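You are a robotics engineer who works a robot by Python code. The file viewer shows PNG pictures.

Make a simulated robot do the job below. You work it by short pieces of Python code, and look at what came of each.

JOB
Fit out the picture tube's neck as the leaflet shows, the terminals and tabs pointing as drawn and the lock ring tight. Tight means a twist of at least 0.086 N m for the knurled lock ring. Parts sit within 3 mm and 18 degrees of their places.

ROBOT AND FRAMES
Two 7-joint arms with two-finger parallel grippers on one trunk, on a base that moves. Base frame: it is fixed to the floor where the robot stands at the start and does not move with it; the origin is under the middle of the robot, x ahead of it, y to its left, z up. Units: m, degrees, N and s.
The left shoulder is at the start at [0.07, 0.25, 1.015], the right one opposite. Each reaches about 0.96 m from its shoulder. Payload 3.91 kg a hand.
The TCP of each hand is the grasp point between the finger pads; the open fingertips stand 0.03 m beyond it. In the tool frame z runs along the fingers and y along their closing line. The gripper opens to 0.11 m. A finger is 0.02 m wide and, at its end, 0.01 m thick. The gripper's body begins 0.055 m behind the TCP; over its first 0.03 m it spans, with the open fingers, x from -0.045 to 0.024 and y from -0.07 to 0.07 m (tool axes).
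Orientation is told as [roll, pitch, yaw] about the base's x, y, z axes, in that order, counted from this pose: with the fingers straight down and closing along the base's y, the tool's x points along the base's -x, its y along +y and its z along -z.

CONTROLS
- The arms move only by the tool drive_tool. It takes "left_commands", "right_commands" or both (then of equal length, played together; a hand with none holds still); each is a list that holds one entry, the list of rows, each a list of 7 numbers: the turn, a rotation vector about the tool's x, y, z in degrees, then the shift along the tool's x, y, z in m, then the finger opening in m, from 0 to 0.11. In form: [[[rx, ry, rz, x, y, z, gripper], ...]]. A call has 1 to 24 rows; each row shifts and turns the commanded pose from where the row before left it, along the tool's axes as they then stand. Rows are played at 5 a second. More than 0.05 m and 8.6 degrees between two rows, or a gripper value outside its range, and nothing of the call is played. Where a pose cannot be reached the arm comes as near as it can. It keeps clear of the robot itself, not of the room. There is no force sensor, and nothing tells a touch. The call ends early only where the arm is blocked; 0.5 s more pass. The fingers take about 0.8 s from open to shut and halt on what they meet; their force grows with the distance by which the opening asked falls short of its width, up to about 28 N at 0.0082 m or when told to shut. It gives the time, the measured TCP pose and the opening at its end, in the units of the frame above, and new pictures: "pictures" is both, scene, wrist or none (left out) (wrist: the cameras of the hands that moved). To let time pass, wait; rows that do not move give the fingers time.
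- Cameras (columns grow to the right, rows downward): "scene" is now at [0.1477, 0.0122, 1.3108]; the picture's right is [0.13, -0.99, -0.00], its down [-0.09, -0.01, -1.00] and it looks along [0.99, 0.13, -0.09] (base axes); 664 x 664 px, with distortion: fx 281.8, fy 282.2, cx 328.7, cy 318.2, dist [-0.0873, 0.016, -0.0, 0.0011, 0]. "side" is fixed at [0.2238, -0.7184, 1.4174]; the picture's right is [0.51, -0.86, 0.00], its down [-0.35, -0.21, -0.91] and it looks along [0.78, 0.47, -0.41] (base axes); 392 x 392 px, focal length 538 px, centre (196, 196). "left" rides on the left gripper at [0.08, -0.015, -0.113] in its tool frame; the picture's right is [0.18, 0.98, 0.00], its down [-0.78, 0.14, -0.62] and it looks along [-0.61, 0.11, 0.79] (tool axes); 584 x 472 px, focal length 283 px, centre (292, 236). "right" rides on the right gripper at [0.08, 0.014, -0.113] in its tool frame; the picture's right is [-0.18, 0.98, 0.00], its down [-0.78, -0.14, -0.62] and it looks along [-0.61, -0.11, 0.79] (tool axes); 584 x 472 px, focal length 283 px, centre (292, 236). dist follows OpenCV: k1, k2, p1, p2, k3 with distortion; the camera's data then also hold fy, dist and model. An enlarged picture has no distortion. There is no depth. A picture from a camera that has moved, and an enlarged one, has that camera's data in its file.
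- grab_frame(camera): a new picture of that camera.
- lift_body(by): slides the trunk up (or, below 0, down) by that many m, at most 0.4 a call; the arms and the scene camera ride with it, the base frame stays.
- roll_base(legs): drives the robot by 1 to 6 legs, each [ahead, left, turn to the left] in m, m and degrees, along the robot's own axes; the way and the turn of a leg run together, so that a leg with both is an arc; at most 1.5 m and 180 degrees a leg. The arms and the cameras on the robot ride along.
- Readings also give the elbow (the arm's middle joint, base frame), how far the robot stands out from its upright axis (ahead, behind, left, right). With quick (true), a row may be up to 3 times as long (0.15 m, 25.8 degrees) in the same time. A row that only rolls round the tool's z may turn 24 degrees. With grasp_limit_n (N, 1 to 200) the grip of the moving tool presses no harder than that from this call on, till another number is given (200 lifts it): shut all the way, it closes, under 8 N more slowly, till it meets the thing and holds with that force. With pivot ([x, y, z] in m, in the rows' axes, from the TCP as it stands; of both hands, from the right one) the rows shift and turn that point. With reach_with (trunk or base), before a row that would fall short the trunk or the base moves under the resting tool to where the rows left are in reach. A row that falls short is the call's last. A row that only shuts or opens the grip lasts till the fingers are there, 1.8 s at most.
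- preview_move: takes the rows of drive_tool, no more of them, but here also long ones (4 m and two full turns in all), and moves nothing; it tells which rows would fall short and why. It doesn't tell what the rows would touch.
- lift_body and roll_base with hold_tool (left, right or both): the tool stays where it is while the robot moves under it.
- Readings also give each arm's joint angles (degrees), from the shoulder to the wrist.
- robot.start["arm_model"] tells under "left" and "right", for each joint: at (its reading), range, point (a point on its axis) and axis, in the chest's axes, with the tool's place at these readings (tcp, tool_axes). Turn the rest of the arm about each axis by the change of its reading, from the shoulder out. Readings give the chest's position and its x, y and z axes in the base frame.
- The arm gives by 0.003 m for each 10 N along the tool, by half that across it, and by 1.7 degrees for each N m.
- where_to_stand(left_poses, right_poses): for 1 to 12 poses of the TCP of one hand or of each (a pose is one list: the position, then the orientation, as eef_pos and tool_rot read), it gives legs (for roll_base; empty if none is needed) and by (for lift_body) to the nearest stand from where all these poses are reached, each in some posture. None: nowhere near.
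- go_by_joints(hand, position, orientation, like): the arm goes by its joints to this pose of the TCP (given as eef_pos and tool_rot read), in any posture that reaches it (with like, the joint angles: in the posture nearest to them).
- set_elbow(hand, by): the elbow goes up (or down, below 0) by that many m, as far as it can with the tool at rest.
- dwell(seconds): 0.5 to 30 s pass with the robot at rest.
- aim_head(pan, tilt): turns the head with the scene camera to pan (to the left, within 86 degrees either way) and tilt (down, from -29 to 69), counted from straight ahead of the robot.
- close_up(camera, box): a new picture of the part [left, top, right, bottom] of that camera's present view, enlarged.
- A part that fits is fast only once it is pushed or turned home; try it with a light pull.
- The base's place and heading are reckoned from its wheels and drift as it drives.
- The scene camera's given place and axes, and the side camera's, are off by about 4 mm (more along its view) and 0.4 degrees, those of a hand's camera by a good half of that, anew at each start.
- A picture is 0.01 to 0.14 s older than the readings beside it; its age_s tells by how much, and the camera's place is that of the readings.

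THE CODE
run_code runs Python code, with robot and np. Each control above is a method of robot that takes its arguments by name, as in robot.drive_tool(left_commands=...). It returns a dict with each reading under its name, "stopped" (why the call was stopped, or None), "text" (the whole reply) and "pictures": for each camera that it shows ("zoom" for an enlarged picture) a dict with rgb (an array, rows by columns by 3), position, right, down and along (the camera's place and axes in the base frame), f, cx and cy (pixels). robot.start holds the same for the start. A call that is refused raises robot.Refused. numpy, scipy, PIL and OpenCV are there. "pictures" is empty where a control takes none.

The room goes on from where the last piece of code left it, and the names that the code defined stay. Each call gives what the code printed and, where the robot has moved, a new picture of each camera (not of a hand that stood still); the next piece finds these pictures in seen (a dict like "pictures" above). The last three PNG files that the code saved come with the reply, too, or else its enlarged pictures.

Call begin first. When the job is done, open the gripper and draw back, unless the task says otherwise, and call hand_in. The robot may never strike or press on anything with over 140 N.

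Request:
begin()

```text
The code runs in /workdir/runs/start0.
clock: 0.0
left_eef_pos: [0.6107, 0.1734, 1.037]
left_tool_rot: [0.0, 0.1, 0.2]
left_opening: 0.1099
left_joint angles: [97.7, 32.2, -68.8, 88.0, 96.1, -115.3, 58.5]
left_elbow: [0.4143, 0.4483, 1.0694]
right_eef_pos: [0.5095, -0.2229, 1.0764]
right_tool_rot: [0.0, 0.1, 0.0]
right_opening: 0.1098
right_joint angles: [106.5, 44.9, -71.7, 104.3, -69.7, 115.2, -114.1]
right_elbow: [0.3514, -0.5194, 1.1049]
trunk travel left (down, up): [-0.45, 0.49]
robot x, y, heading: [-0.0029, 0.0021, 0.1]
stands out: [0.666, 0.29, 0.531, 0.599]
chest position: [0.0044, -0.0008, 1.0148]
chest axes: [[1.0, 0.0, -0.0042], [0.0, 1.0, 0.0003], [0.0042, -0.0003, 1.0]]
head pan, tilt: [7.7, 5.1]
at 0 s; pictures: scene, right, left, side
```

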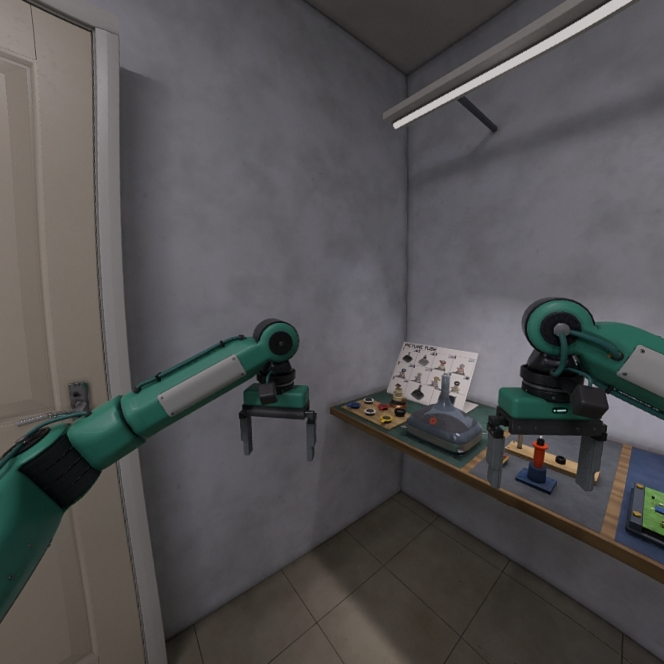

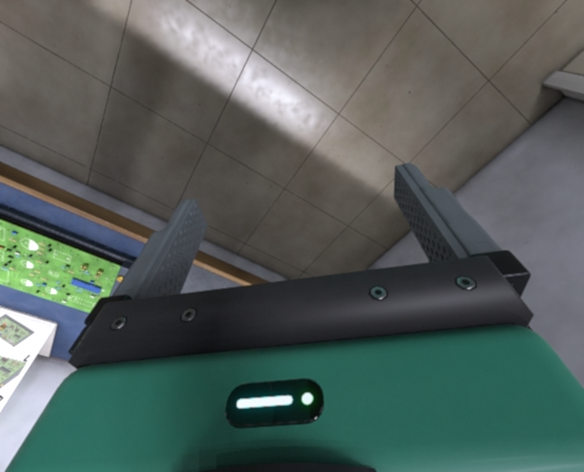

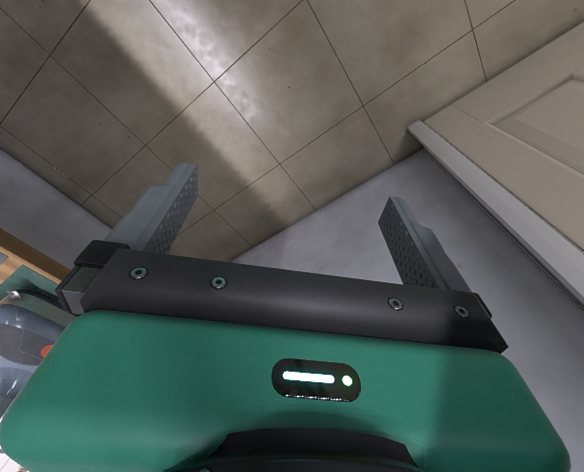

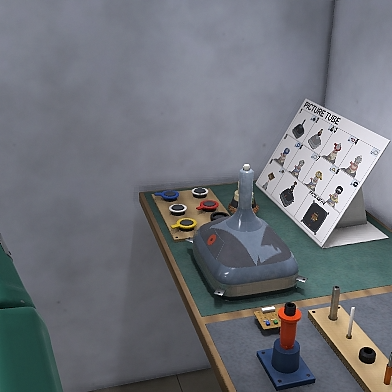

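```python
print(robot.start.keys())
print(robot.start['arm_model'])
r=robot.close_up(camera='side',box=[250,90,392,250])
r=robot.close_up(camera='side',box=[140,150,310,320])
r=robot.close_up(camera='scene',box=[330,330,490,470])
print(r['text'])
```

```text
dict_keys(['stopped', 'text', 'clock', 'left_eef_pos', 'left_tool_rot', 'left_opening', 'left_joint angles', 'left_elbow', 'right_eef_pos', 'right_tool_rot', 'right_opening', 'right_joint angles', 'right_elbow', 'trunk travel left (down, up)', 'robot x, y, heading', 'stands out', 'chest position', 'chest axes', 'head pan, tilt', 'pictures', 'arm_model'])
{'left': {'at': [97.69, 32.2, -68.84, 88.04, 96.1, -115.26, 58.47], 'range': [[-66.0, 170.0], [-23.0, 147.0], [-147.0, 147.0], [2.0, 144.0], [-164.0, 164.0], [-115.0, 115.0], [-172.0, 172.0]], 'point': [[0.0658, 0.1747, 0.0006], [0.0658, 0.2503, 0.0005], [0.1664, 0.3142, 0.0145], [0.4099, 0.4477, 0.0557], [0.482, 0.3677, 0.1087], [0.6005, 0.1739, 0.2169], [0.6009, 0.1739, 0.1619]], 'axis': [[0.0, -1.0, 0.0003], [-0.138, 0.0003, 0.9904], [-0.8381, -0.533, -0.1166], [0.3192, -0.3058, -0.897], [-0.4708, 0.7703, -0.4301], [-0.8517, -0.5239, -0.006], [-0.0071, 0.0, 1.0]], 'slides': [False, False, False, False, False, False, False], 'tcp': [0.6018, 0.1739, 0.0269], 'tool_axes': [[-1.0, -0.0011, -0.0071], [-0.0011, 1.0, 0.0], [0.0071, 0.0, -1.0]]}, 'right': {'at': [106.48, 44.85, -71.65, 104.28, -69.72, 115.2, -114.08], 'range': [[-66.0, 170.0], [-23.0, 147.0], [-147.0, 147.0], [2.0, 144.0], [-164.0, 164.0], [-115.0, 115.0], [-172.0, 172.0]], 'point': [[0.0658, -0.1741, 0.0007], [0.0658, -0.2497, 0.0007], [0.1473, -0.3343, 0.0252], [0.3484, -0.5183, 0.0922], [0.4076, -0.4309, 0.1493], [0.4997, -0.223, 0.257], [0.5001, -0.223, 0.202]], 'axis': [[0.0, -1.0, 0.0003], [0.2877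, -0.0003, -0.9577], [0.679, -0.7052, 0.2041], [-0.4856, -0.2229, 0.8453], [0.366, 0.8262, 0.4282], [-0.913, 0.408, -0.0069], [0.0074, -0.0004, -1.0]], 'slides': [False, False, False, False, False, False, False], 'tcp': [0.5011, -0.2231, 0.067], 'tool_axes': [[-1.0, 0.0, -0.0074], [0.0, 1.0, -0.0004], [0.0074, -0.0004, -1.0]]}}
3.94 times; it has an f, cx and cy of its own
at 0 s; pictures: 002_zoom.png, 003_zoom.png, 004_zoom.png
```

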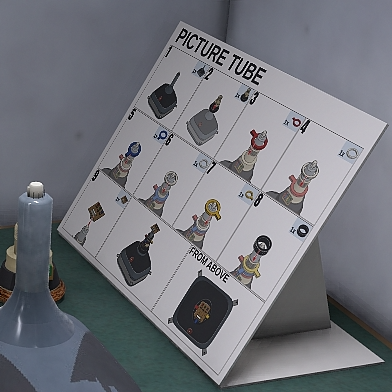

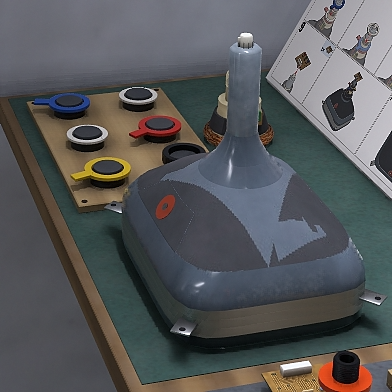

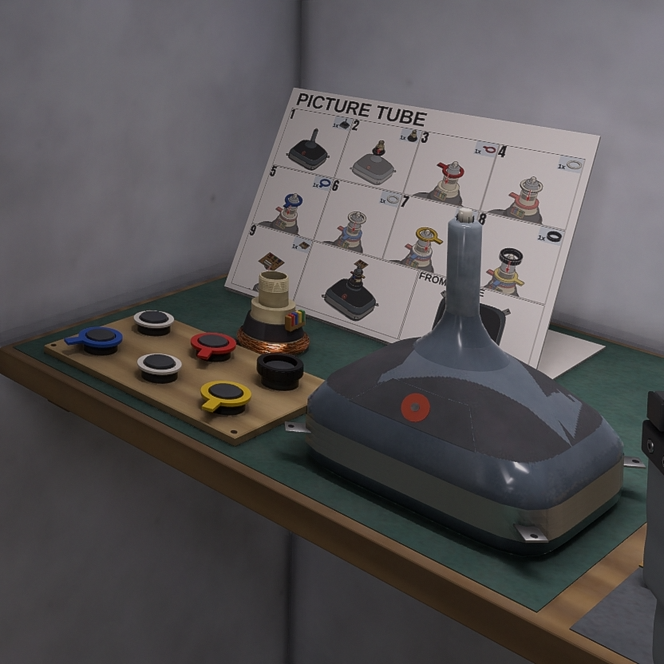

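```python
r=robot.close_up(camera='scene',box=[380,335,485,440])
r=robot.close_up(camera='side',box=[290,175,355,240])
r=robot.close_up(camera='side',box=[230,270,350,390])
for k in robot.start['pictures']:
    p=robot.start['pictures'][k]; print(k,{a:(b if a!='rgb' else b.shape) for a,b in p.items()})
```

```text
scene {'position': array([0.1477, 0.0122, 1.3108]), 'right': array([ 1.343e-01, -9.909e-01, -8.000e-04]), 'down': array([-0.0929, -0.0118, -0.9956]), 'along': array([ 0.9866,  0.1338, -0.0936]), 'f': 281.8, 'cx': 328.7, 'cy': 318.2, 'fy': 282.2, 'dist': array([-0.0873,  0.016 , -0.    ,  0.0011,  0.    ]), 'model': 'radial', 'age_s': 0.042, 'rgb': (664, 664, 3)}
right {'position': array([ 0.4299, -0.2079,  1.1905]), 'right': array([1.784e-01, 9.840e-01, 5.000e-04]), 'down': array([ 0.7757, -0.1409,  0.6151]), 'along': array([ 0.6053, -0.1094, -0.7884]), 'f': 283.0, 'cx': 292.0, 'cy': 236.0, 'age_s': 0.036, 'rgb': (472, 584, 3)}
left {'position': array([0.5305, 0.1585, 1.1489]), 'right': array([-1.809e-01,  9.835e-01,  8.000e-04]), 'down': array([0.7766, 0.1424, 0.6137]), 'along': array([ 0.6034,  0.1116, -0.7896]), 'f': 283.0, 'cx': 292.0, 'cy': 236.0, 'age_s': 0.039, 'rgb': (472, 584, 3)}
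side {'position': array([ 0.2238, -0.7184,  1.4174]), 'right': array([ 0.5098, -0.8603,  0.    ]), 'down': array([-0.3521, -0.2087, -0.9124]), 'along': array([ 0.7849,  0.4651, -0.4093]), 'f': 538.5, 'cx': 196.0, 'cy': 196.0, 'age_s': 0.116, 'rgb': (392, 392, 3)}
at 0 s; pictures: 005_zoom.png, 006_zoom.png, 007_zoom.png
```

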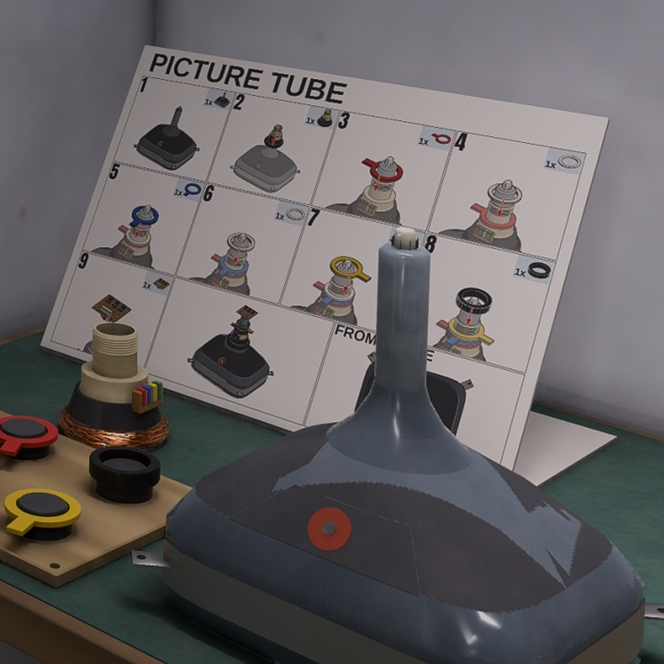

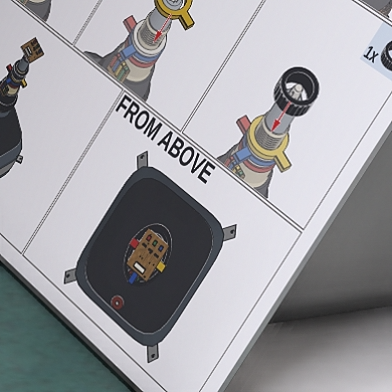

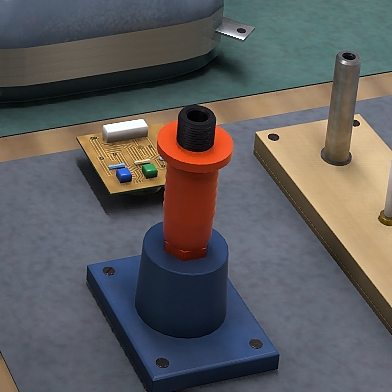

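```python
import cv2, json
from PIL import Image
from scipy.spatial.transform import Rotation as Rot
np.set_printoptions(precision=4,suppress=True,linewidth=160)
def ray(p,u,v):
    if 'dist' in p and p.get('dist') is not None and np.any(p['dist']):
        K=np.array([[p['f'],0,p['cx']],[0,p.get('fy',p['f']),p['cy']],[0,0,1.]])
        x,y=cv2.undistortPoints(np.array([[[u,v]]],float),K,np.array(p['dist'],float))[0,0]
    else:
        x=(u-p['cx'])/p['f'];y=(v-p['cy'])/p.get('fy',p['f'])
    d=x*np.array(p['right'])+y*np.array(p['down'])+np.array(p['along'])
    return np.array(p['position'],float),d/np.linalg.norm(d)
def onz(p,u,v,z):
    o,d=ray(p,u,v); return o+d*(z-o[2])/d[2]
def tri(*obs):
    A=np.zeros((3,3));b=np.zeros(3);rs=[ray(*o) for o in obs]
    for o,d in rs:
        M=np.eye(3)-np.outer(d,d);A+=M;b+=M@o
    x=np.linalg.solve(A,b)
    return x,[float(np.linalg.norm(np.cross(x-o,d))) for o,d in rs]
def proj(p,X):
    X=np.atleast_2d(X)-p['position']
    c=np.stack([X@p['right'],X@p['down'],X@p['along']],1)
    x=c[:,0]/c[:,2];y=c[:,1]/c[:,2]
    if p.get('dist') is not None and np.any(p['dist']):
        k1,k2,p1,p2,k3=p['dist'];r2=x*x+y*y;g=1+k1*r2+k2*r2**2+k3*r2**3
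        x,y=x*g+2*p1*x*y+p2*(r2+2*x*x),y*g+p1*(r2+2*y*y)+2*p2*x*y
    return np.stack([x*p['f']+p['cx'],y*p.get('fy',p['f'])+p['cy']],1)
S=robot.start['pictures']['scene'];D=robot.start['pictures']['side']
print('neck top',tri((S,380+404*105/664,335+230*105/664),(D,140+245*170/392,150+36*170/392)))
print('anode',tri((S,380+329*105/664,335+528*105/664),(D,140+165*170/392,150+207*170/392)))
print('corner',tri((S,330.5,407),(D,139,192)))
print('mat corner',tri((S,330+537*160/664,330+611*160/664-10),(D,203,316)))
print('leaflet top left',tri((S,380+146*105/664,335+45*105/664),(D,305,98)))
```

```text
neck top (array([ 1.183 , -0.2719,  1.019 ]), [0.0040349300126366365, 0.004034930012636521])
anode (array([ 1.1236, -0.2248,  0.8606]), [0.006449920416812635, 0.006449920416812664])
corner (array([1.397 , 0.1735, 0.7751]), [0.0013661159149945929, 0.001366115914994472])
mat corner (array([ 0.9856, -0.2837,  0.7681]), [0.004006122269414239, 0.004006122269414171])
leaflet top left (array([ 1.7446, -0.193 ,  1.0292]), [0.00028882233482106366, 0.0002888223348212616])
at 0 s; pictures: none, as the robot has not moved
```

```python
for uv in [(166,640),(280,569),(400,491),(500,556),(640,645)]: print(uv,onz(S,*uv,0))
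for uv in [(330.5,407),(400,443),(480,482),(560,517),(660,563)]: print(uv,onz(S,*uv,0.77))
r=robot.aim_head(pan=-45,tilt=25)
print(r['text'])
```

```text
(166, 640) [0.8909 0.7436 0.    ]
(280, 569) [1.2442 0.3985 0.    ]
(400, 491) [ 1.8836 -0.2286  0.    ]
(500, 556) [ 1.4322 -0.6798  0.    ]
(640, 645) [ 1.1186 -1.0327  0.    ]
(330.5, 407) [1.4125 0.1756 0.77  ]
(400, 443) [ 1.1213 -0.1146  0.77  ]
(480, 482) [ 0.9209 -0.3212  0.77  ]
(560, 517) [ 0.7956 -0.4674  0.77  ]
(660, 563) [ 0.6894 -0.5895  0.77  ]
clock: 1.6
left_eef_pos: [0.6109, 0.1729, 1.0371]
left_tool_rot: [0.1, 0.1, 0.2]
left_opening: 0.1099
left_joint angles: [97.7, 32.1, -68.8, 87.9, 96.1, -115.3, 58.5]
left_elbow: [0.4129, 0.4448, 1.0668]
right_eef_pos: [0.5097, -0.2234, 1.0764]
right_tool_rot: [0.0, 0.1, 0.0]
right_opening: 0.1098
right_joint angles: [106.5, 44.9, -71.6, 104.2, -69.7, 115.2, -114.2]
right_elbow: [0.3514, -0.5194, 1.1049]
trunk travel left (down, up): [-0.45, 0.49]
robot x, y, heading: [-0.0029, 0.0021, 0.1]
stands out: [0.667, 0.29, 0.53, 0.6]
chest position: [0.0044, -0.0008, 1.0148]
chest axes: [[1.0, 0.0, -0.0042], [0.0, 1.0, 0.0003], [0.0042, -0.0003, 1.0]]
head pan, tilt: [-45.1, 24.9]
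at 2 s; pictures: scene, side
```

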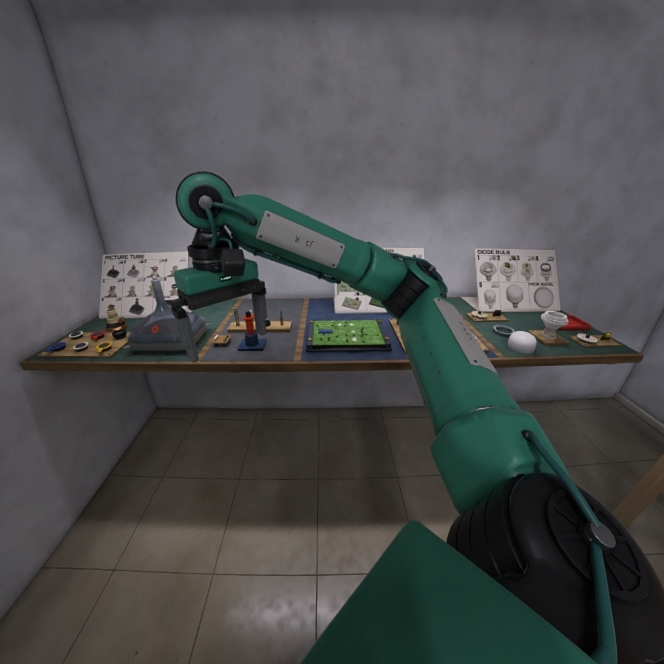

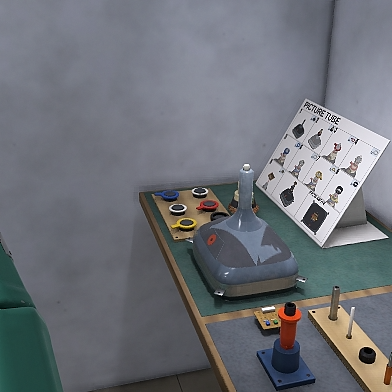

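```python
r=robot.lift_body(by=0.2)
r=robot.aim_head(pan=-86,tilt=30)
Image.fromarray(r['pictures']['scene']['rgb']).save('a.png')
r=robot.aim_head(pan=60,tilt=30)
print(r['text'])
```

```text
clock: 8.8
left_eef_pos: [0.6104, 0.1737, 1.2365]
left_tool_rot: [0.0, 0.1, 0.2]
left_opening: 0.1099
left_joint angles: [97.6, 32.2, -68.6, 88.1, 96.1, -115.4, 58.6]
left_elbow: [0.4161, 0.4443, 1.2666]
right_eef_pos: [0.5108, -0.2249, 1.2766]
right_tool_rot: [0.0, 0.1, 0.0]
right_opening: 0.1098
right_joint angles: [106.3, 44.8, -71.4, 104.3, -69.7, 115.3, -114.0]
right_elbow: [0.3516, -0.519, 1.3044]
trunk travel left (down, up): [-0.65, 0.29]
robot x, y, heading: [-0.0029, 0.0021, 0.1]
stands out: [0.667, 0.29, 0.531, 0.6]
chest position: [0.0046, 0.0, 1.2143]
chest axes: [[1.0, 0.0, -0.0042], [0.0, 1.0, 0.0003], [0.0042, -0.0003, 1.0]]
head pan, tilt: [60.1, 30.0]
at 9 s; pictures: scene, right, left, side, a.png
```

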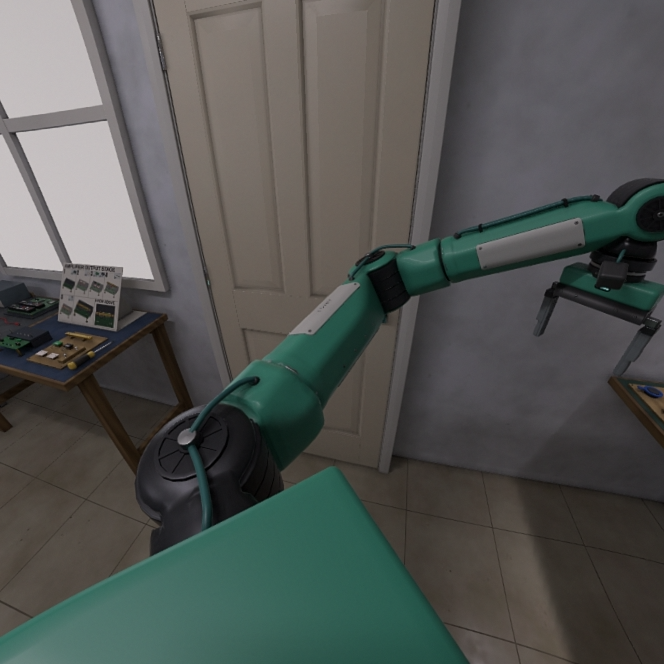

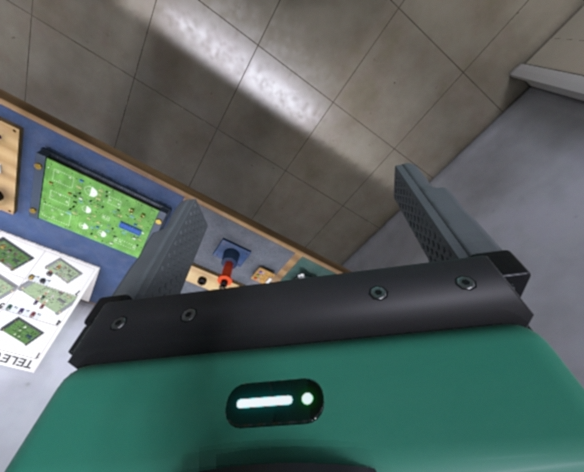

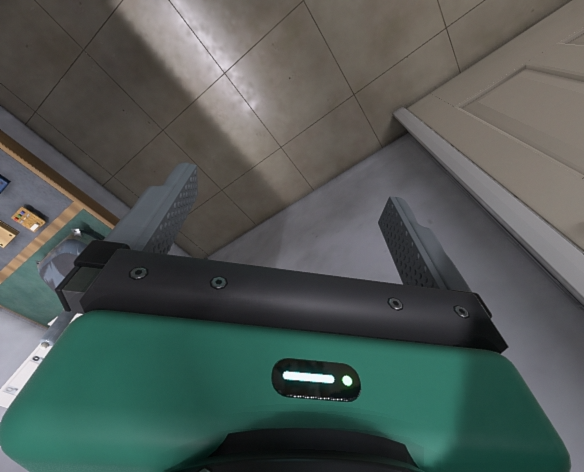

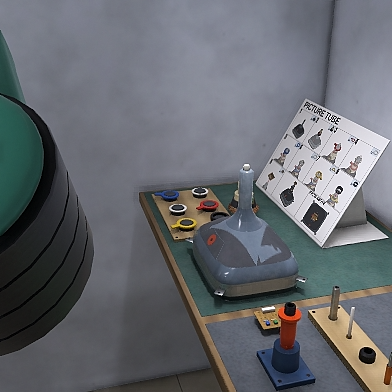

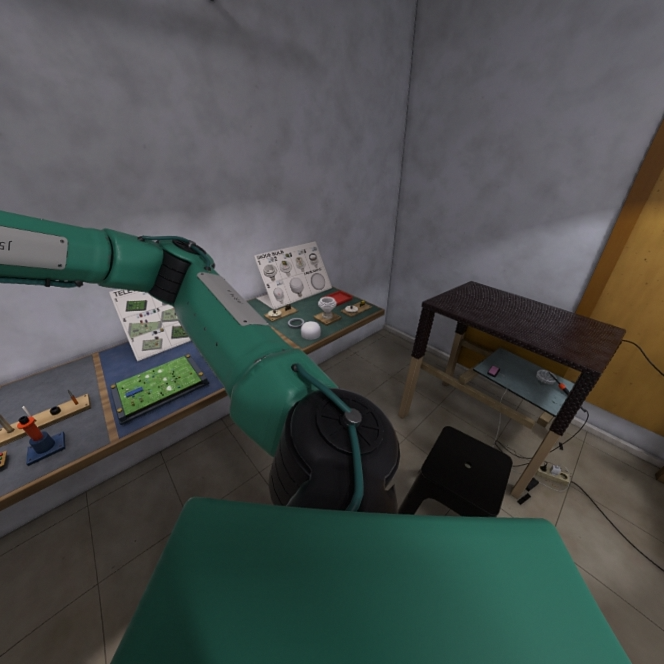

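```python
robot.aim_head(pan=15,tilt=40)
r=robot.roll_base(legs=[[0.25,0.1,0],[0,0,-44.5],[0.19,0.20,0]])
print(r['text'])
```

```text
clock: 16.7
left_eef_pos: [1.0902, -0.1778, 1.2361]
left_tool_rot: [0.1, 0.1, -43.9]
left_opening: 0.1099
left_joint angles: [97.6, 32.2, -68.6, 88.1, 96.1, -115.5, 58.6]
left_elbow: [1.1415, 0.1587, 1.2675]
right_eef_pos: [0.7434, -0.3936, 1.2765]
right_tool_rot: [-0.1, 0.0, -43.9]
right_opening: 0.1098
right_joint angles: [106.3, 44.8, -71.4, 104.3, -69.7, 115.3, -114.0]
right_elbow: [0.4276, -0.4965, 1.3041]
trunk travel left (down, up): [-0.65, 0.29]
robot x, y, heading: [0.5332, 0.1217, -44.0]
stands out: [0.666, 0.29, 0.53, 0.6]
chest position: [0.5343, 0.118, 1.2135]
chest axes: [[0.7202, -0.6938, -0.0039], [0.6938, 0.7202, 0.0004], [0.0025, -0.003, 1.0]]
head pan, tilt: [15.0, 40.0]
at 17 s; pictures: scene, right, left, side
```

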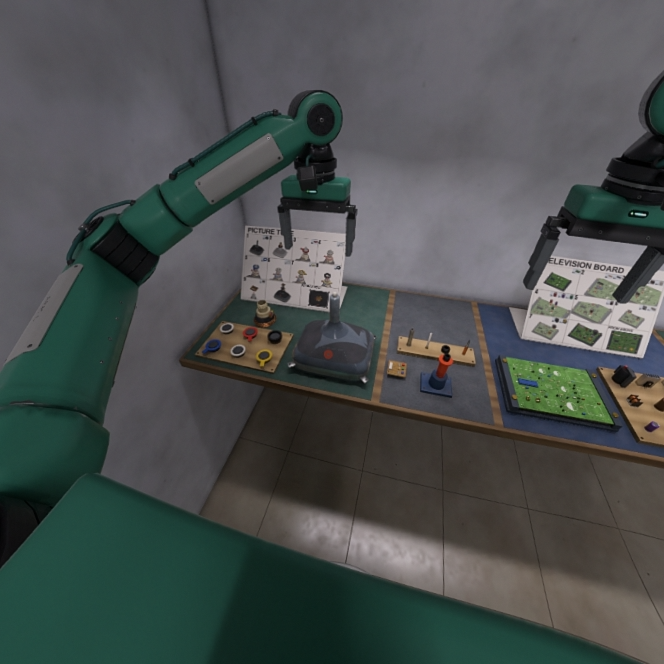

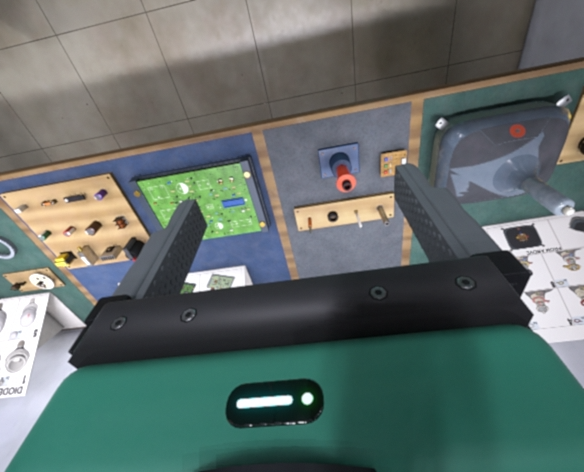

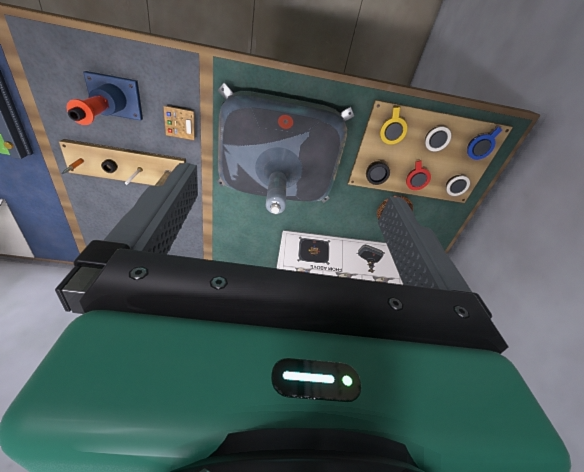

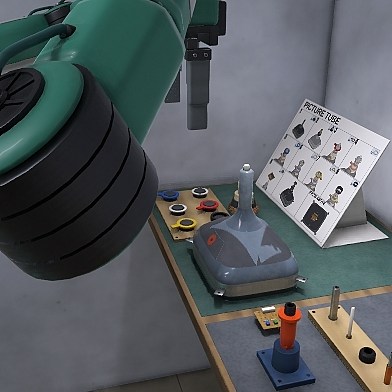

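```python
r=robot.close_up(camera='scene',box=[238,212,349,323])
r=robot.close_up(camera='left',box=[350,90,520,240])
r=robot.close_up(camera='left',box=[140,80,240,160])
```

```text
at 17 s; pictures: 017_zoom.png, 018_zoom.png, 019_zoom.png
```

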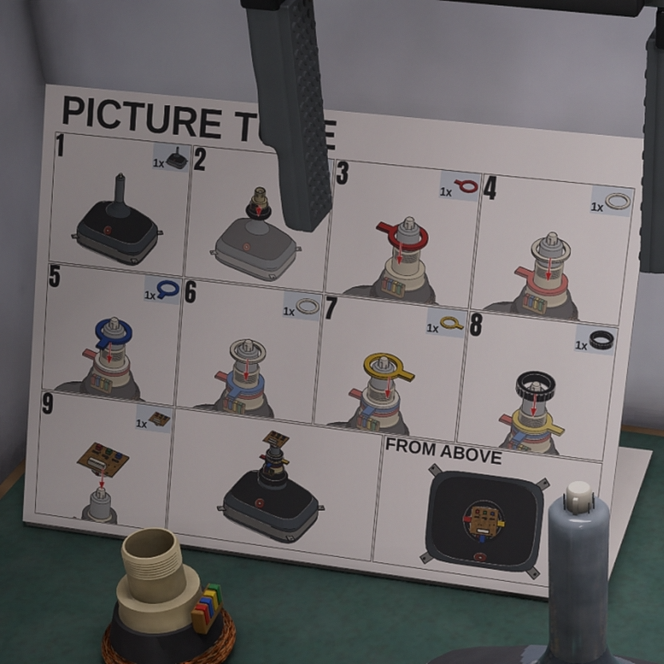

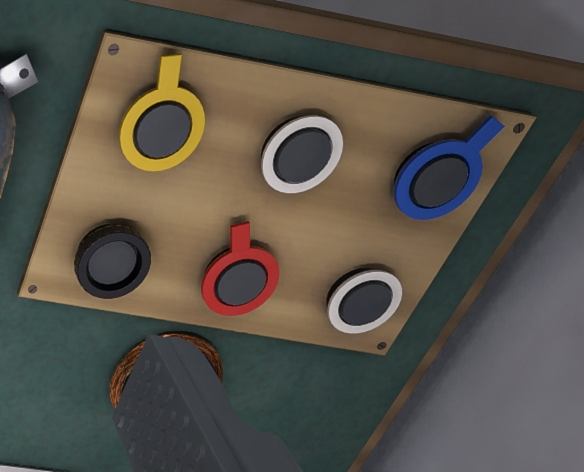

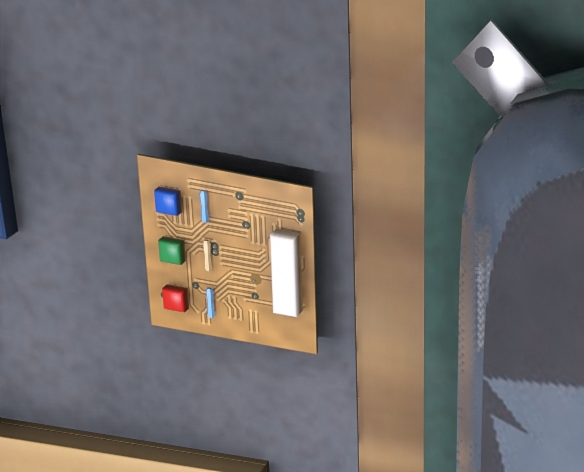

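```python
r=robot.roll_base(legs=[[0.12,0.0,0]])
H=-44.4
RW=Rot.from_euler('z',H,degrees=True).as_matrix()   # W->base
R0=np.diag([-1.,1,-1])
state={}
def upd(r):
    state.update({k:v for k,v in r.items() if k not in('pictures','text')}); return r
upd(r)
def Rw(yaw=0,pitch=0,roll=0):
    return Rot.from_euler('xyz',[roll,pitch,yaw],degrees=True).as_matrix()@R0
def pose(h):
    p=RW.T@np.array(state[h+'_eef_pos']); R=RW.T@Rot.from_euler('xyz',state[h+'_tool_rot'],degrees=True).as_matrix()@R0
    return p,R
def eul(R): return Rot.from_matrix(R@R0.T).as_euler('xyz',degrees=True)
def W(p):
    q=dict(p)
    for k in('position','right','down','along'): q[k]=RW.T@np.array(p[k])
    return q
grip={'left':0.11,'right':0.11}
def mkrows(p0,R0_,p1,R1,g,step=0.03,astep=7):
    dR=Rot.from_matrix(R0_.T@R1).as_rotvec()
    n=int(max(1,np.ceil(np.linalg.norm(p1-p0)/step),np.ceil(np.degrees(np.linalg.norm(dR))/astep)))
    rows=[];R=R0_.copy()
    for i in range(n):
        d=R.T@(p1-p0)/n
        rows.append([*map(float,np.degrees(dR/n)),*map(float,d),float(g)])
        R=R@Rot.from_rotvec(dR/n).as_matrix()
    return rows
def show(h):
    p,R=pose(h); print(h,'p',p,'rpy',eul(R).round(2),'open',state[h+'_opening'],'elbow',(RW.T@np.array(state[h+'_elbow'])).round(3),'q',state[h+'_joint angles'],'t',state['clock'])
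def play(h,rows,**kw):
    for i in range(0,len(rows),24):
        r=upd(robot.drive_tool(**{h+'_commands':[rows[i:i+24]]},**kw))
        if r['stopped']: print('STOPPED',r['stopped']); print(r['text']); break
    return r
def move(h,p=None,R=None,g=None,step=0.03,astep=7,quiet=False,**kw):
    p0,Ra=pose(h)
    p=p0 if p is None else np.array(p,float); R=Ra if R is None else R
    if g is not None: grip[h]=g
    r=play(h,mkrows(p0,Ra,p,R,grip[h],step,astep),**kw)
    if not quiet: show(h)
    return r
def cam(c): return W(robot.grab_frame(camera=c)['pictures'][c])
def zoom(c,box): return W(robot.close_up(camera=c,box=[int(round(b)) for b in box])['pictures']['zoom'])
show('left');show('right')
p0,Ra=pose('left')
print(robot.preview_move(left_commands=[mkrows(p0,Ra,np.array([1.10,0.80,1.16]),Rw(0,-25),0.11)])['text'])
```

```text
left p [1.0295 0.6358 1.2367] rpy [0.1 0.1 0.5] open 0.1099 elbow [0.833 0.91  1.269] q [97.6, 32.2, -68.6, 88.2, 96.1, -115.5, 58.6] t 18.7
right p [0.9323 0.2394 1.2767] rpy [0.  0.1 0.5] open 0.1098 elbow [ 0.778 -0.057  1.304] q [106.3, 44.9, -71.4, 104.4, -69.7, 115.3, -114.0] t 18.7
every row is in reach
at 19 s; pictures: scene, right, left, side
```

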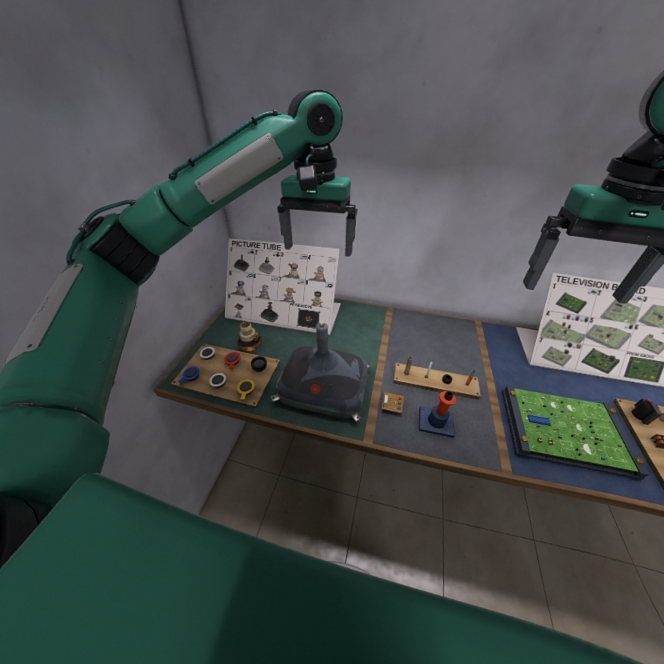

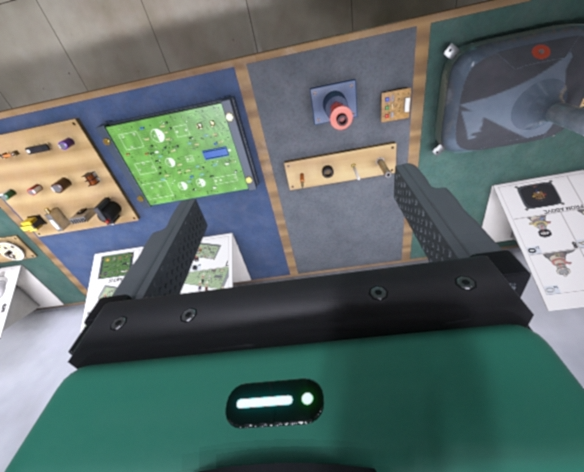

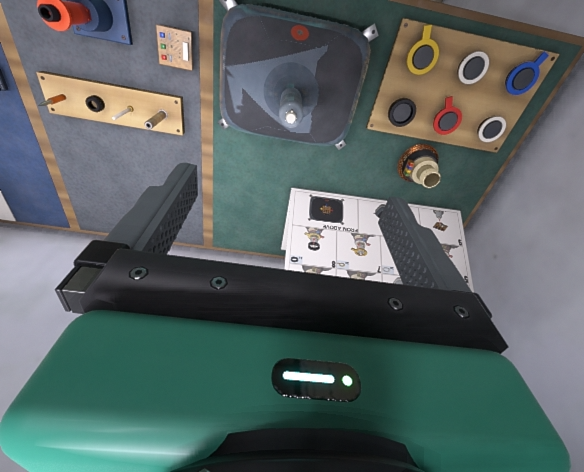

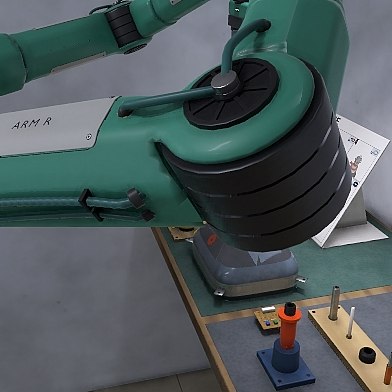

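```python
move('left',[1.12,0.80,1.20],Rw(0,-35))
move('left',[1.17,0.80,1.07],Rw(0,-38))
L=cam('left')
```

```text
left p [1.1203 0.8033 1.2002] rpy [ -0.2 -34.8  -0. ] open 0.1099 elbow [0.731 1.027 1.253] q [97.9, 54.7, -79.5, 96.0, 73.6, -79.7, 40.9] t 20.6
left p [1.1698 0.7969 1.0701] rpy [ -0.3 -37.9   0. ] open 0.1099 elbow [0.748 1.012 1.198] q [87.1, 52.1, -84.0, 91.8, 62.8, -64.5, 44.2] t 22.7
at 23 s; pictures: scene, left, side
```

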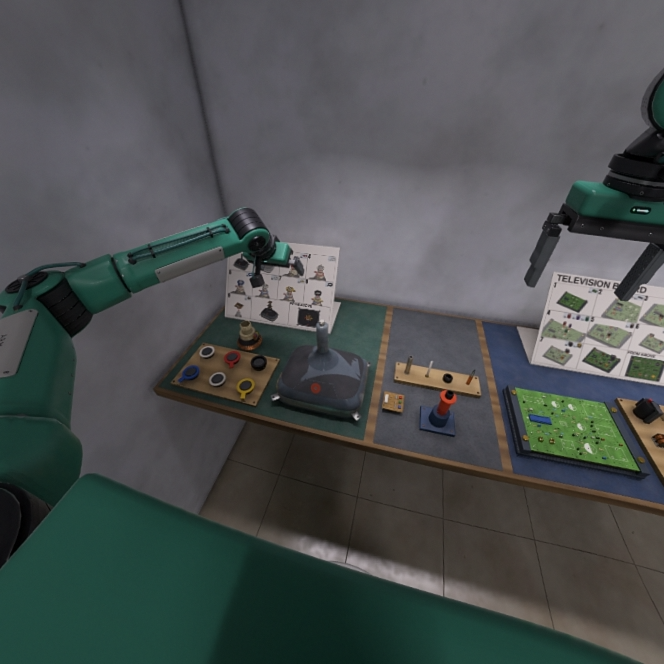

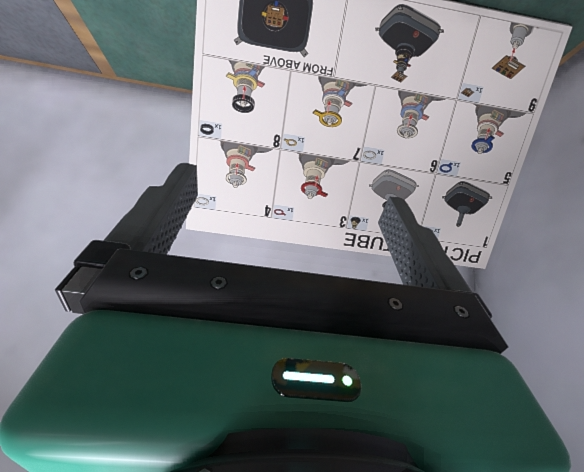

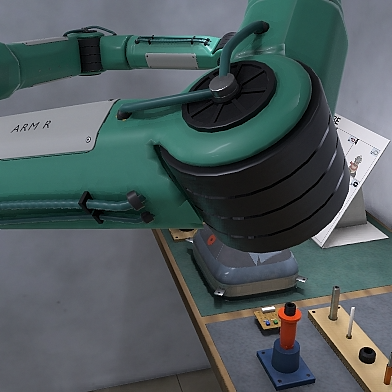

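```python
upd(robot.set_elbow(hand='left',by=-0.15)); show('left')
move('left',[1.17,0.80,1.05],Rw(0,-28))
def zs(c,box,name,rot=True):
    z=zoom(c,box); im=z['rgb'][::-1,::-1] if rot else z['rgb']; Image.fromarray(np.ascontiguousarray(im)).save(name); return z
L=cam('left')
```

```text
left p [1.17   0.7964 1.0703] rpy [ -0.3 -38.    0.2] open 0.1099 elbow [0.761 0.957 1.05 ] q [56.4, 39.5, -35.7, 91.7, 42.8, -85.3, 27.8] t 24.4
left p [1.1691 0.8008 1.0488] rpy [  0.1 -28.1  -0.2] open 0.1099 elbow [0.774 0.945 1.059] q [58.9, 37.5, -37.4, 85.5, 46.6, -91.7, 25.1] t 25.3
at 25 s; pictures: scene, left, side
```

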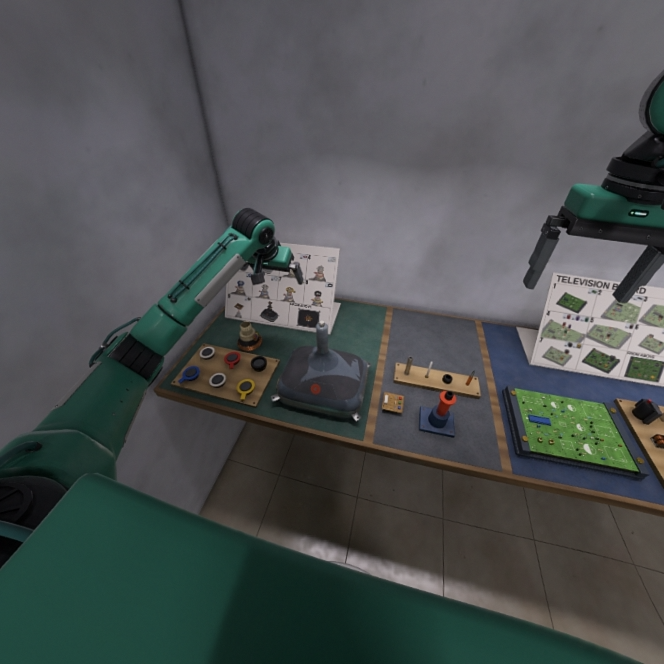

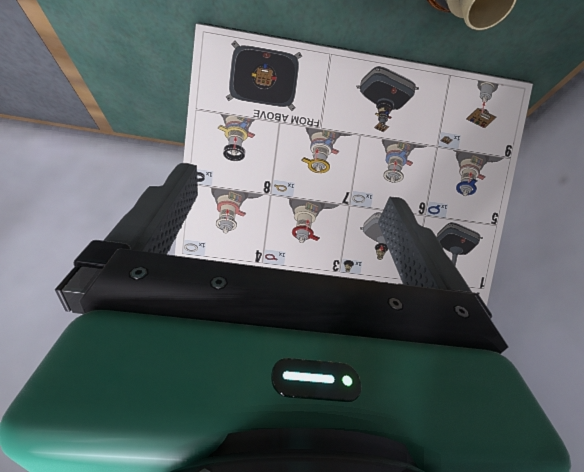

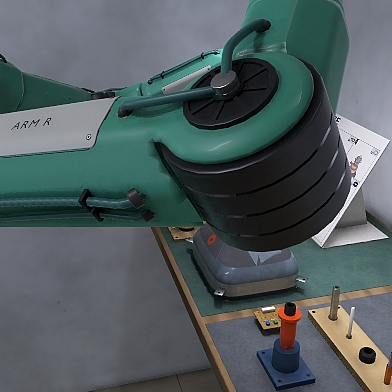

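```python
zs('left',[212,32,316,116],'a.png');zs('left',[340,55,530,160],'b.png');zs('left',[190,105,360,250],'c.png')
```

```text
at 25 s; pictures: a.png, b.png, c.png
```

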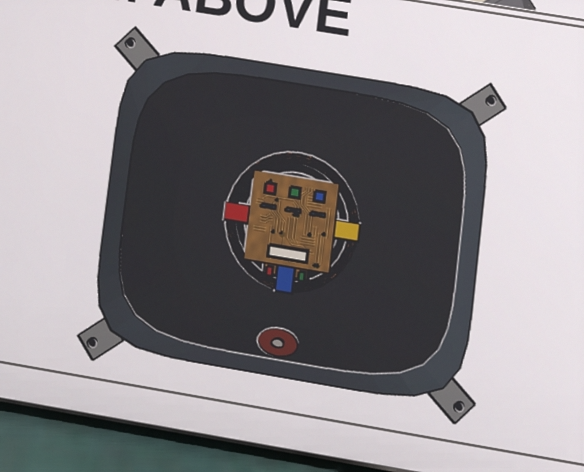

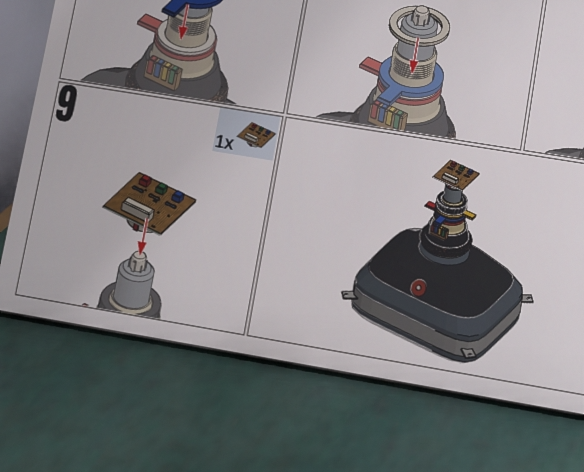

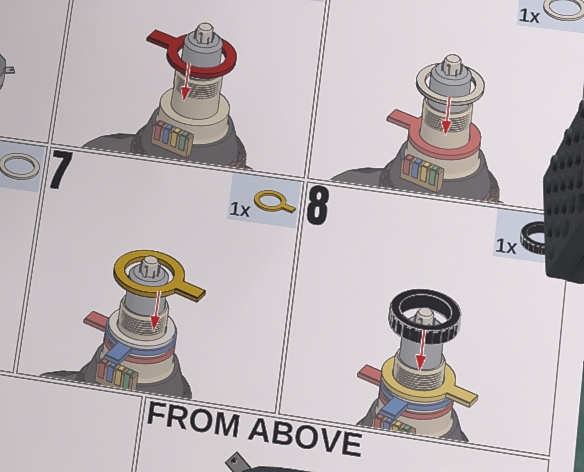

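```python
zs('left',[350,125,510,215],'a.png');zs('left',[335,195,433,275],'b.png');zs('left',[340,58,438,137],'c.png')
```

```text
at 25 s; pictures: a.png, b.png, c.png
```

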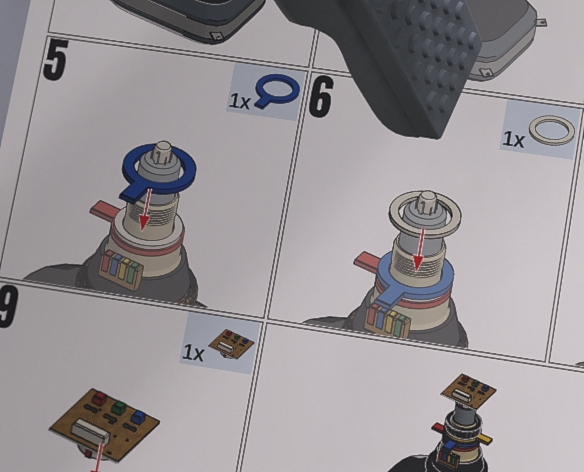

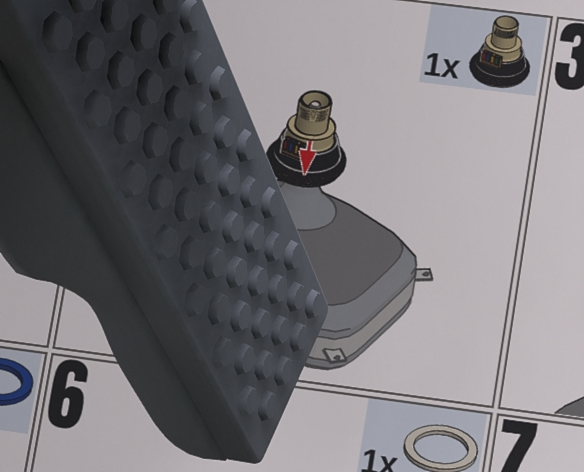

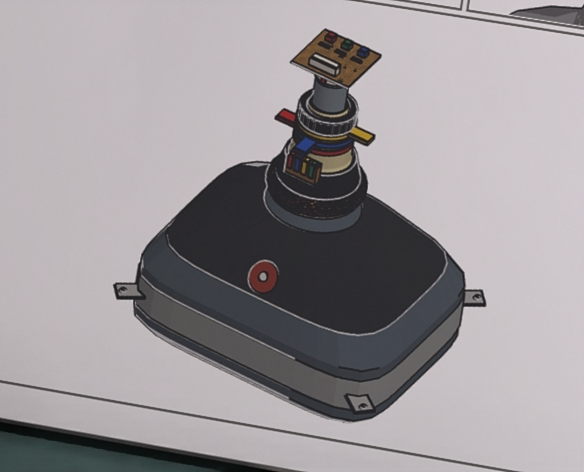

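```python
move('left',[1.05,0.86,1.07],Rw(0,0))
move('left',[1.0,0.88,0.97],Rw(0,0))
V=[cam('left')]
z=zoom('left',[130,0,450,258])
```

```text
left p [1.0523 0.8608 1.0704] rpy [ 0.3 -0.4  0.2] open 0.1099 elbow [0.739 1.012 1.128] q [69.1, 51.1, -50.6, 88.7, 74.9, -111.7, 29.7] t 26.7
left p [0.999  0.8786 0.9703] rpy [-0.2  0.4  0.2] open 0.1099 elbow [0.672 1.054 1.124] q [61.0, 61.4, -59.0, 97.7, 77.4, -96.6, 31.7] t 28.0
at 28 s; pictures: scene, left, side, 040_zoom.png
```

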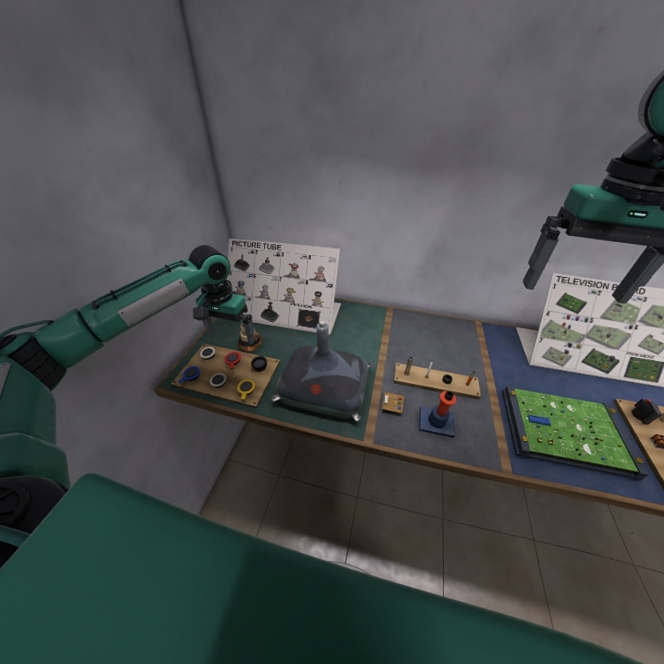

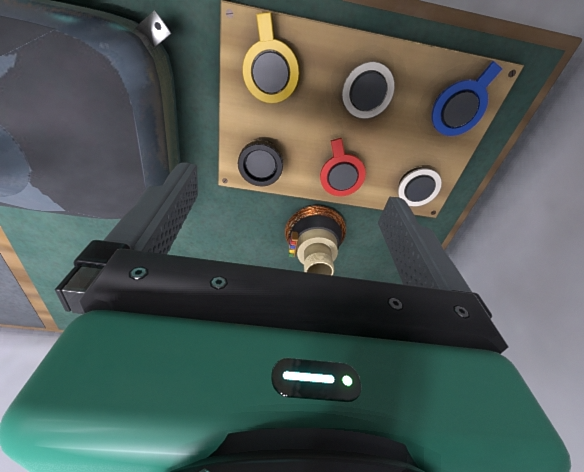

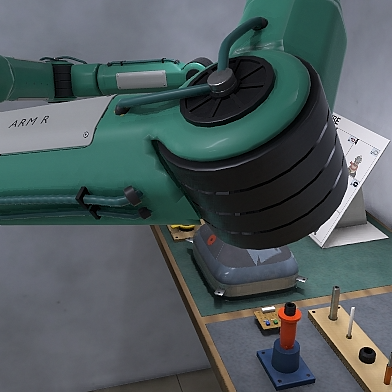

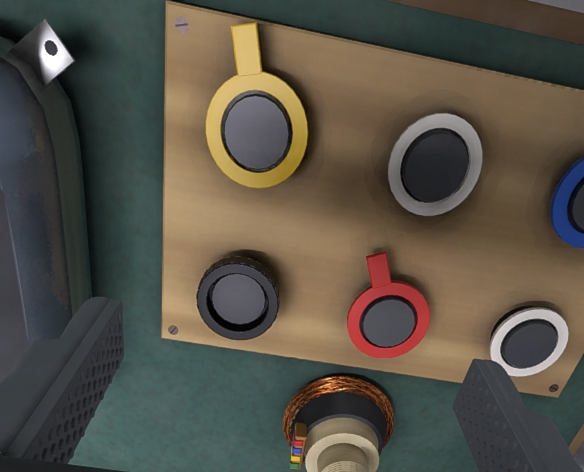

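```python
print(state['stands out'],RW.T@np.array([*state['robot x, y, heading'][:2],0]))
upd(robot.set_elbow(hand='left',by=-0.08)); show('left')
move('left',[1.02,0.84,1.12],Rw(0,0))
upd(robot.roll_base(legs=[[0.0,-0.14,0]]))
show('left');show('right');print(state['stands out'],RW.T@np.array([*state['robot x, y, heading'][:2],0]))
```

```text
[0.636, 0.29, 0.675, 0.598] [0.4188 0.4599 0.    ]
left p [0.9992 0.8783 0.9707] rpy [-0.3  0.4  0.2] open 0.1099 elbow [0.674 1.025 1.053] q [45.7, 53.7, -35.2, 97.7, 67.0, -108.2, 27.9] t 29.1
left p [1.0175 0.8398 1.12  ] rpy [ 0.1 -0.1 -0.3] open 0.1099 elbow [0.722 1.036 1.198] q [82.6, 56.7, -66.0, 95.6, 87.3, -107.9, 36.8] t 30.7
left p [1.0183 0.7006 1.1211] rpy [ 0.1 -0.1 -0.1] open 0.1099 elbow [0.72  0.898 1.199] q [82.5, 56.6, -65.9, 95.6, 87.2, -108.0, 36.9] t 32.4
right p [0.935  0.1019 1.277 ] rpy [0.  0.1 0.6] open 0.1098 elbow [ 0.781 -0.194  1.306] q [105.8, 45.1, -71.7, 104.9, -70.1, 114.8, -114.0] t 32.4
[0.655, 0.29, 0.655, 0.601] [0.4219 0.3205 0.    ]
at 32 s; pictures: scene, right, left, side
```

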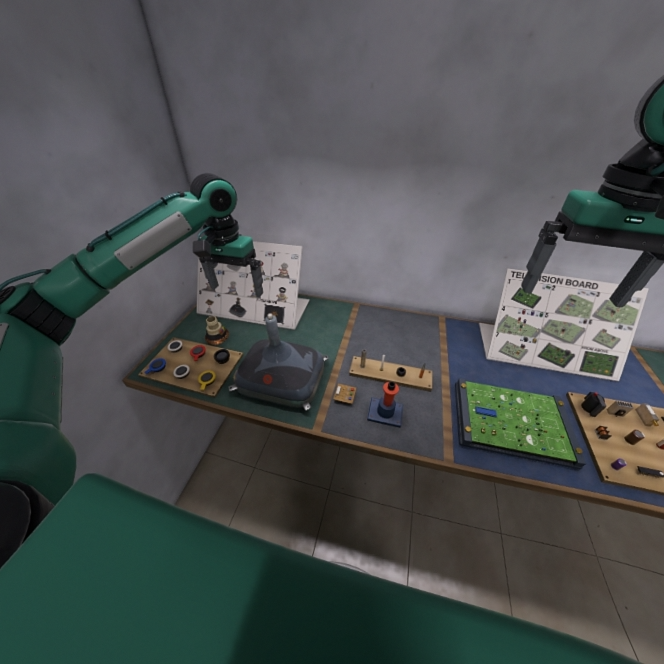

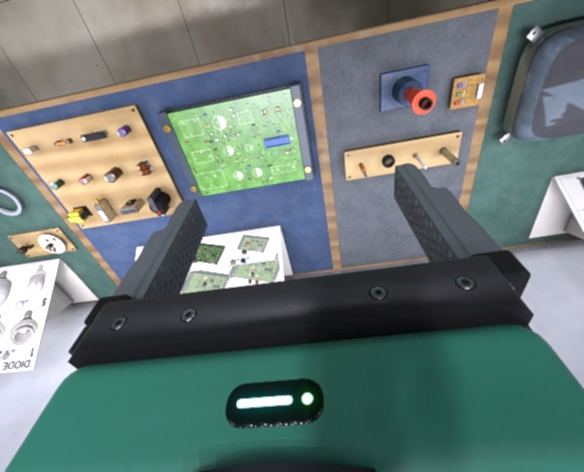

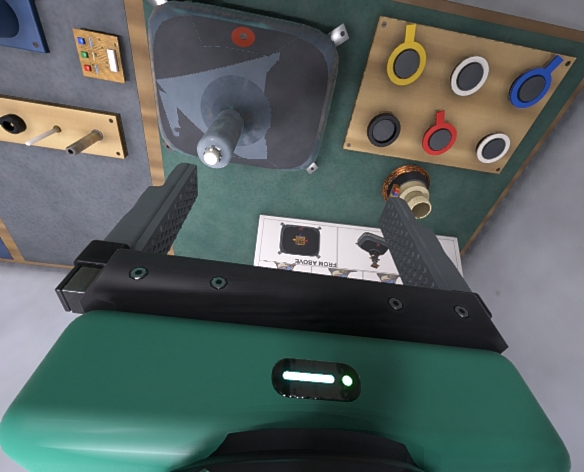

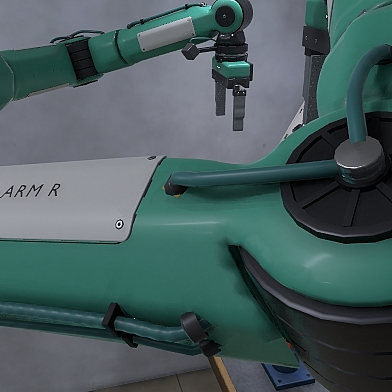

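```python
def pv(h,p,R):
    p0,Ra=pose(h); print(robot.preview_move(**{h+'_commands':[mkrows(p0,Ra,np.array(p,float),R,grip[h],0.2,40)]})['text'])
V=[]
def snap(c='left'):
    p=cam(c); p['tool']=pose(c); V.append(p); return p
snap()
move('left',[1.02,0.88,1.10],Rw(0,0)); snap()
move('left',[1.03,0.90,0.98],Rw(0,0)); snap()
move('left',[1.03,0.90,0.98],Rw(45,0)); snap()
move('left',[1.03,0.90,0.98],Rw(90,0)); snap()
print(state['stands out'])
```

```text
left p [1.0228 0.8812 1.1003] rpy [-0.  -0.1 -0.1] open 0.1099 elbow [0.661 0.932 1.208] q [82.6, 66.5, -68.3, 80.0, 84.2, -103.9, 11.5] t 34.9
left p [1.0262 0.8994 0.9772] rpy [-0.  -0.1 -0.1] open 0.1099 elbow [0.649 0.936 1.171] q [70.7, 66.8, -69.8, 77.4, 82.1, -90.4, 8.5] t 36.4
left p [1.0306 0.8992 0.9817] rpy [ 0.   0.  45.3] open 0.1099 elbow [0.657 0.932 1.166] q [71.5, 66.1, -69.6, 76.4, 81.9, -91.3, 53.5] t 38.3
left p [1.0298 0.9004 0.9805] rpy [ 0.2 -0.1 90. ] open 0.1099 elbow [0.659 0.929 1.166] q [69.5, 65.9, -67.4, 76.1, 81.0, -91.6, 97.7] t 40.2
[0.684, 0.29, 0.681, 0.6]
at 40 s; pictures: scene, left, side
```

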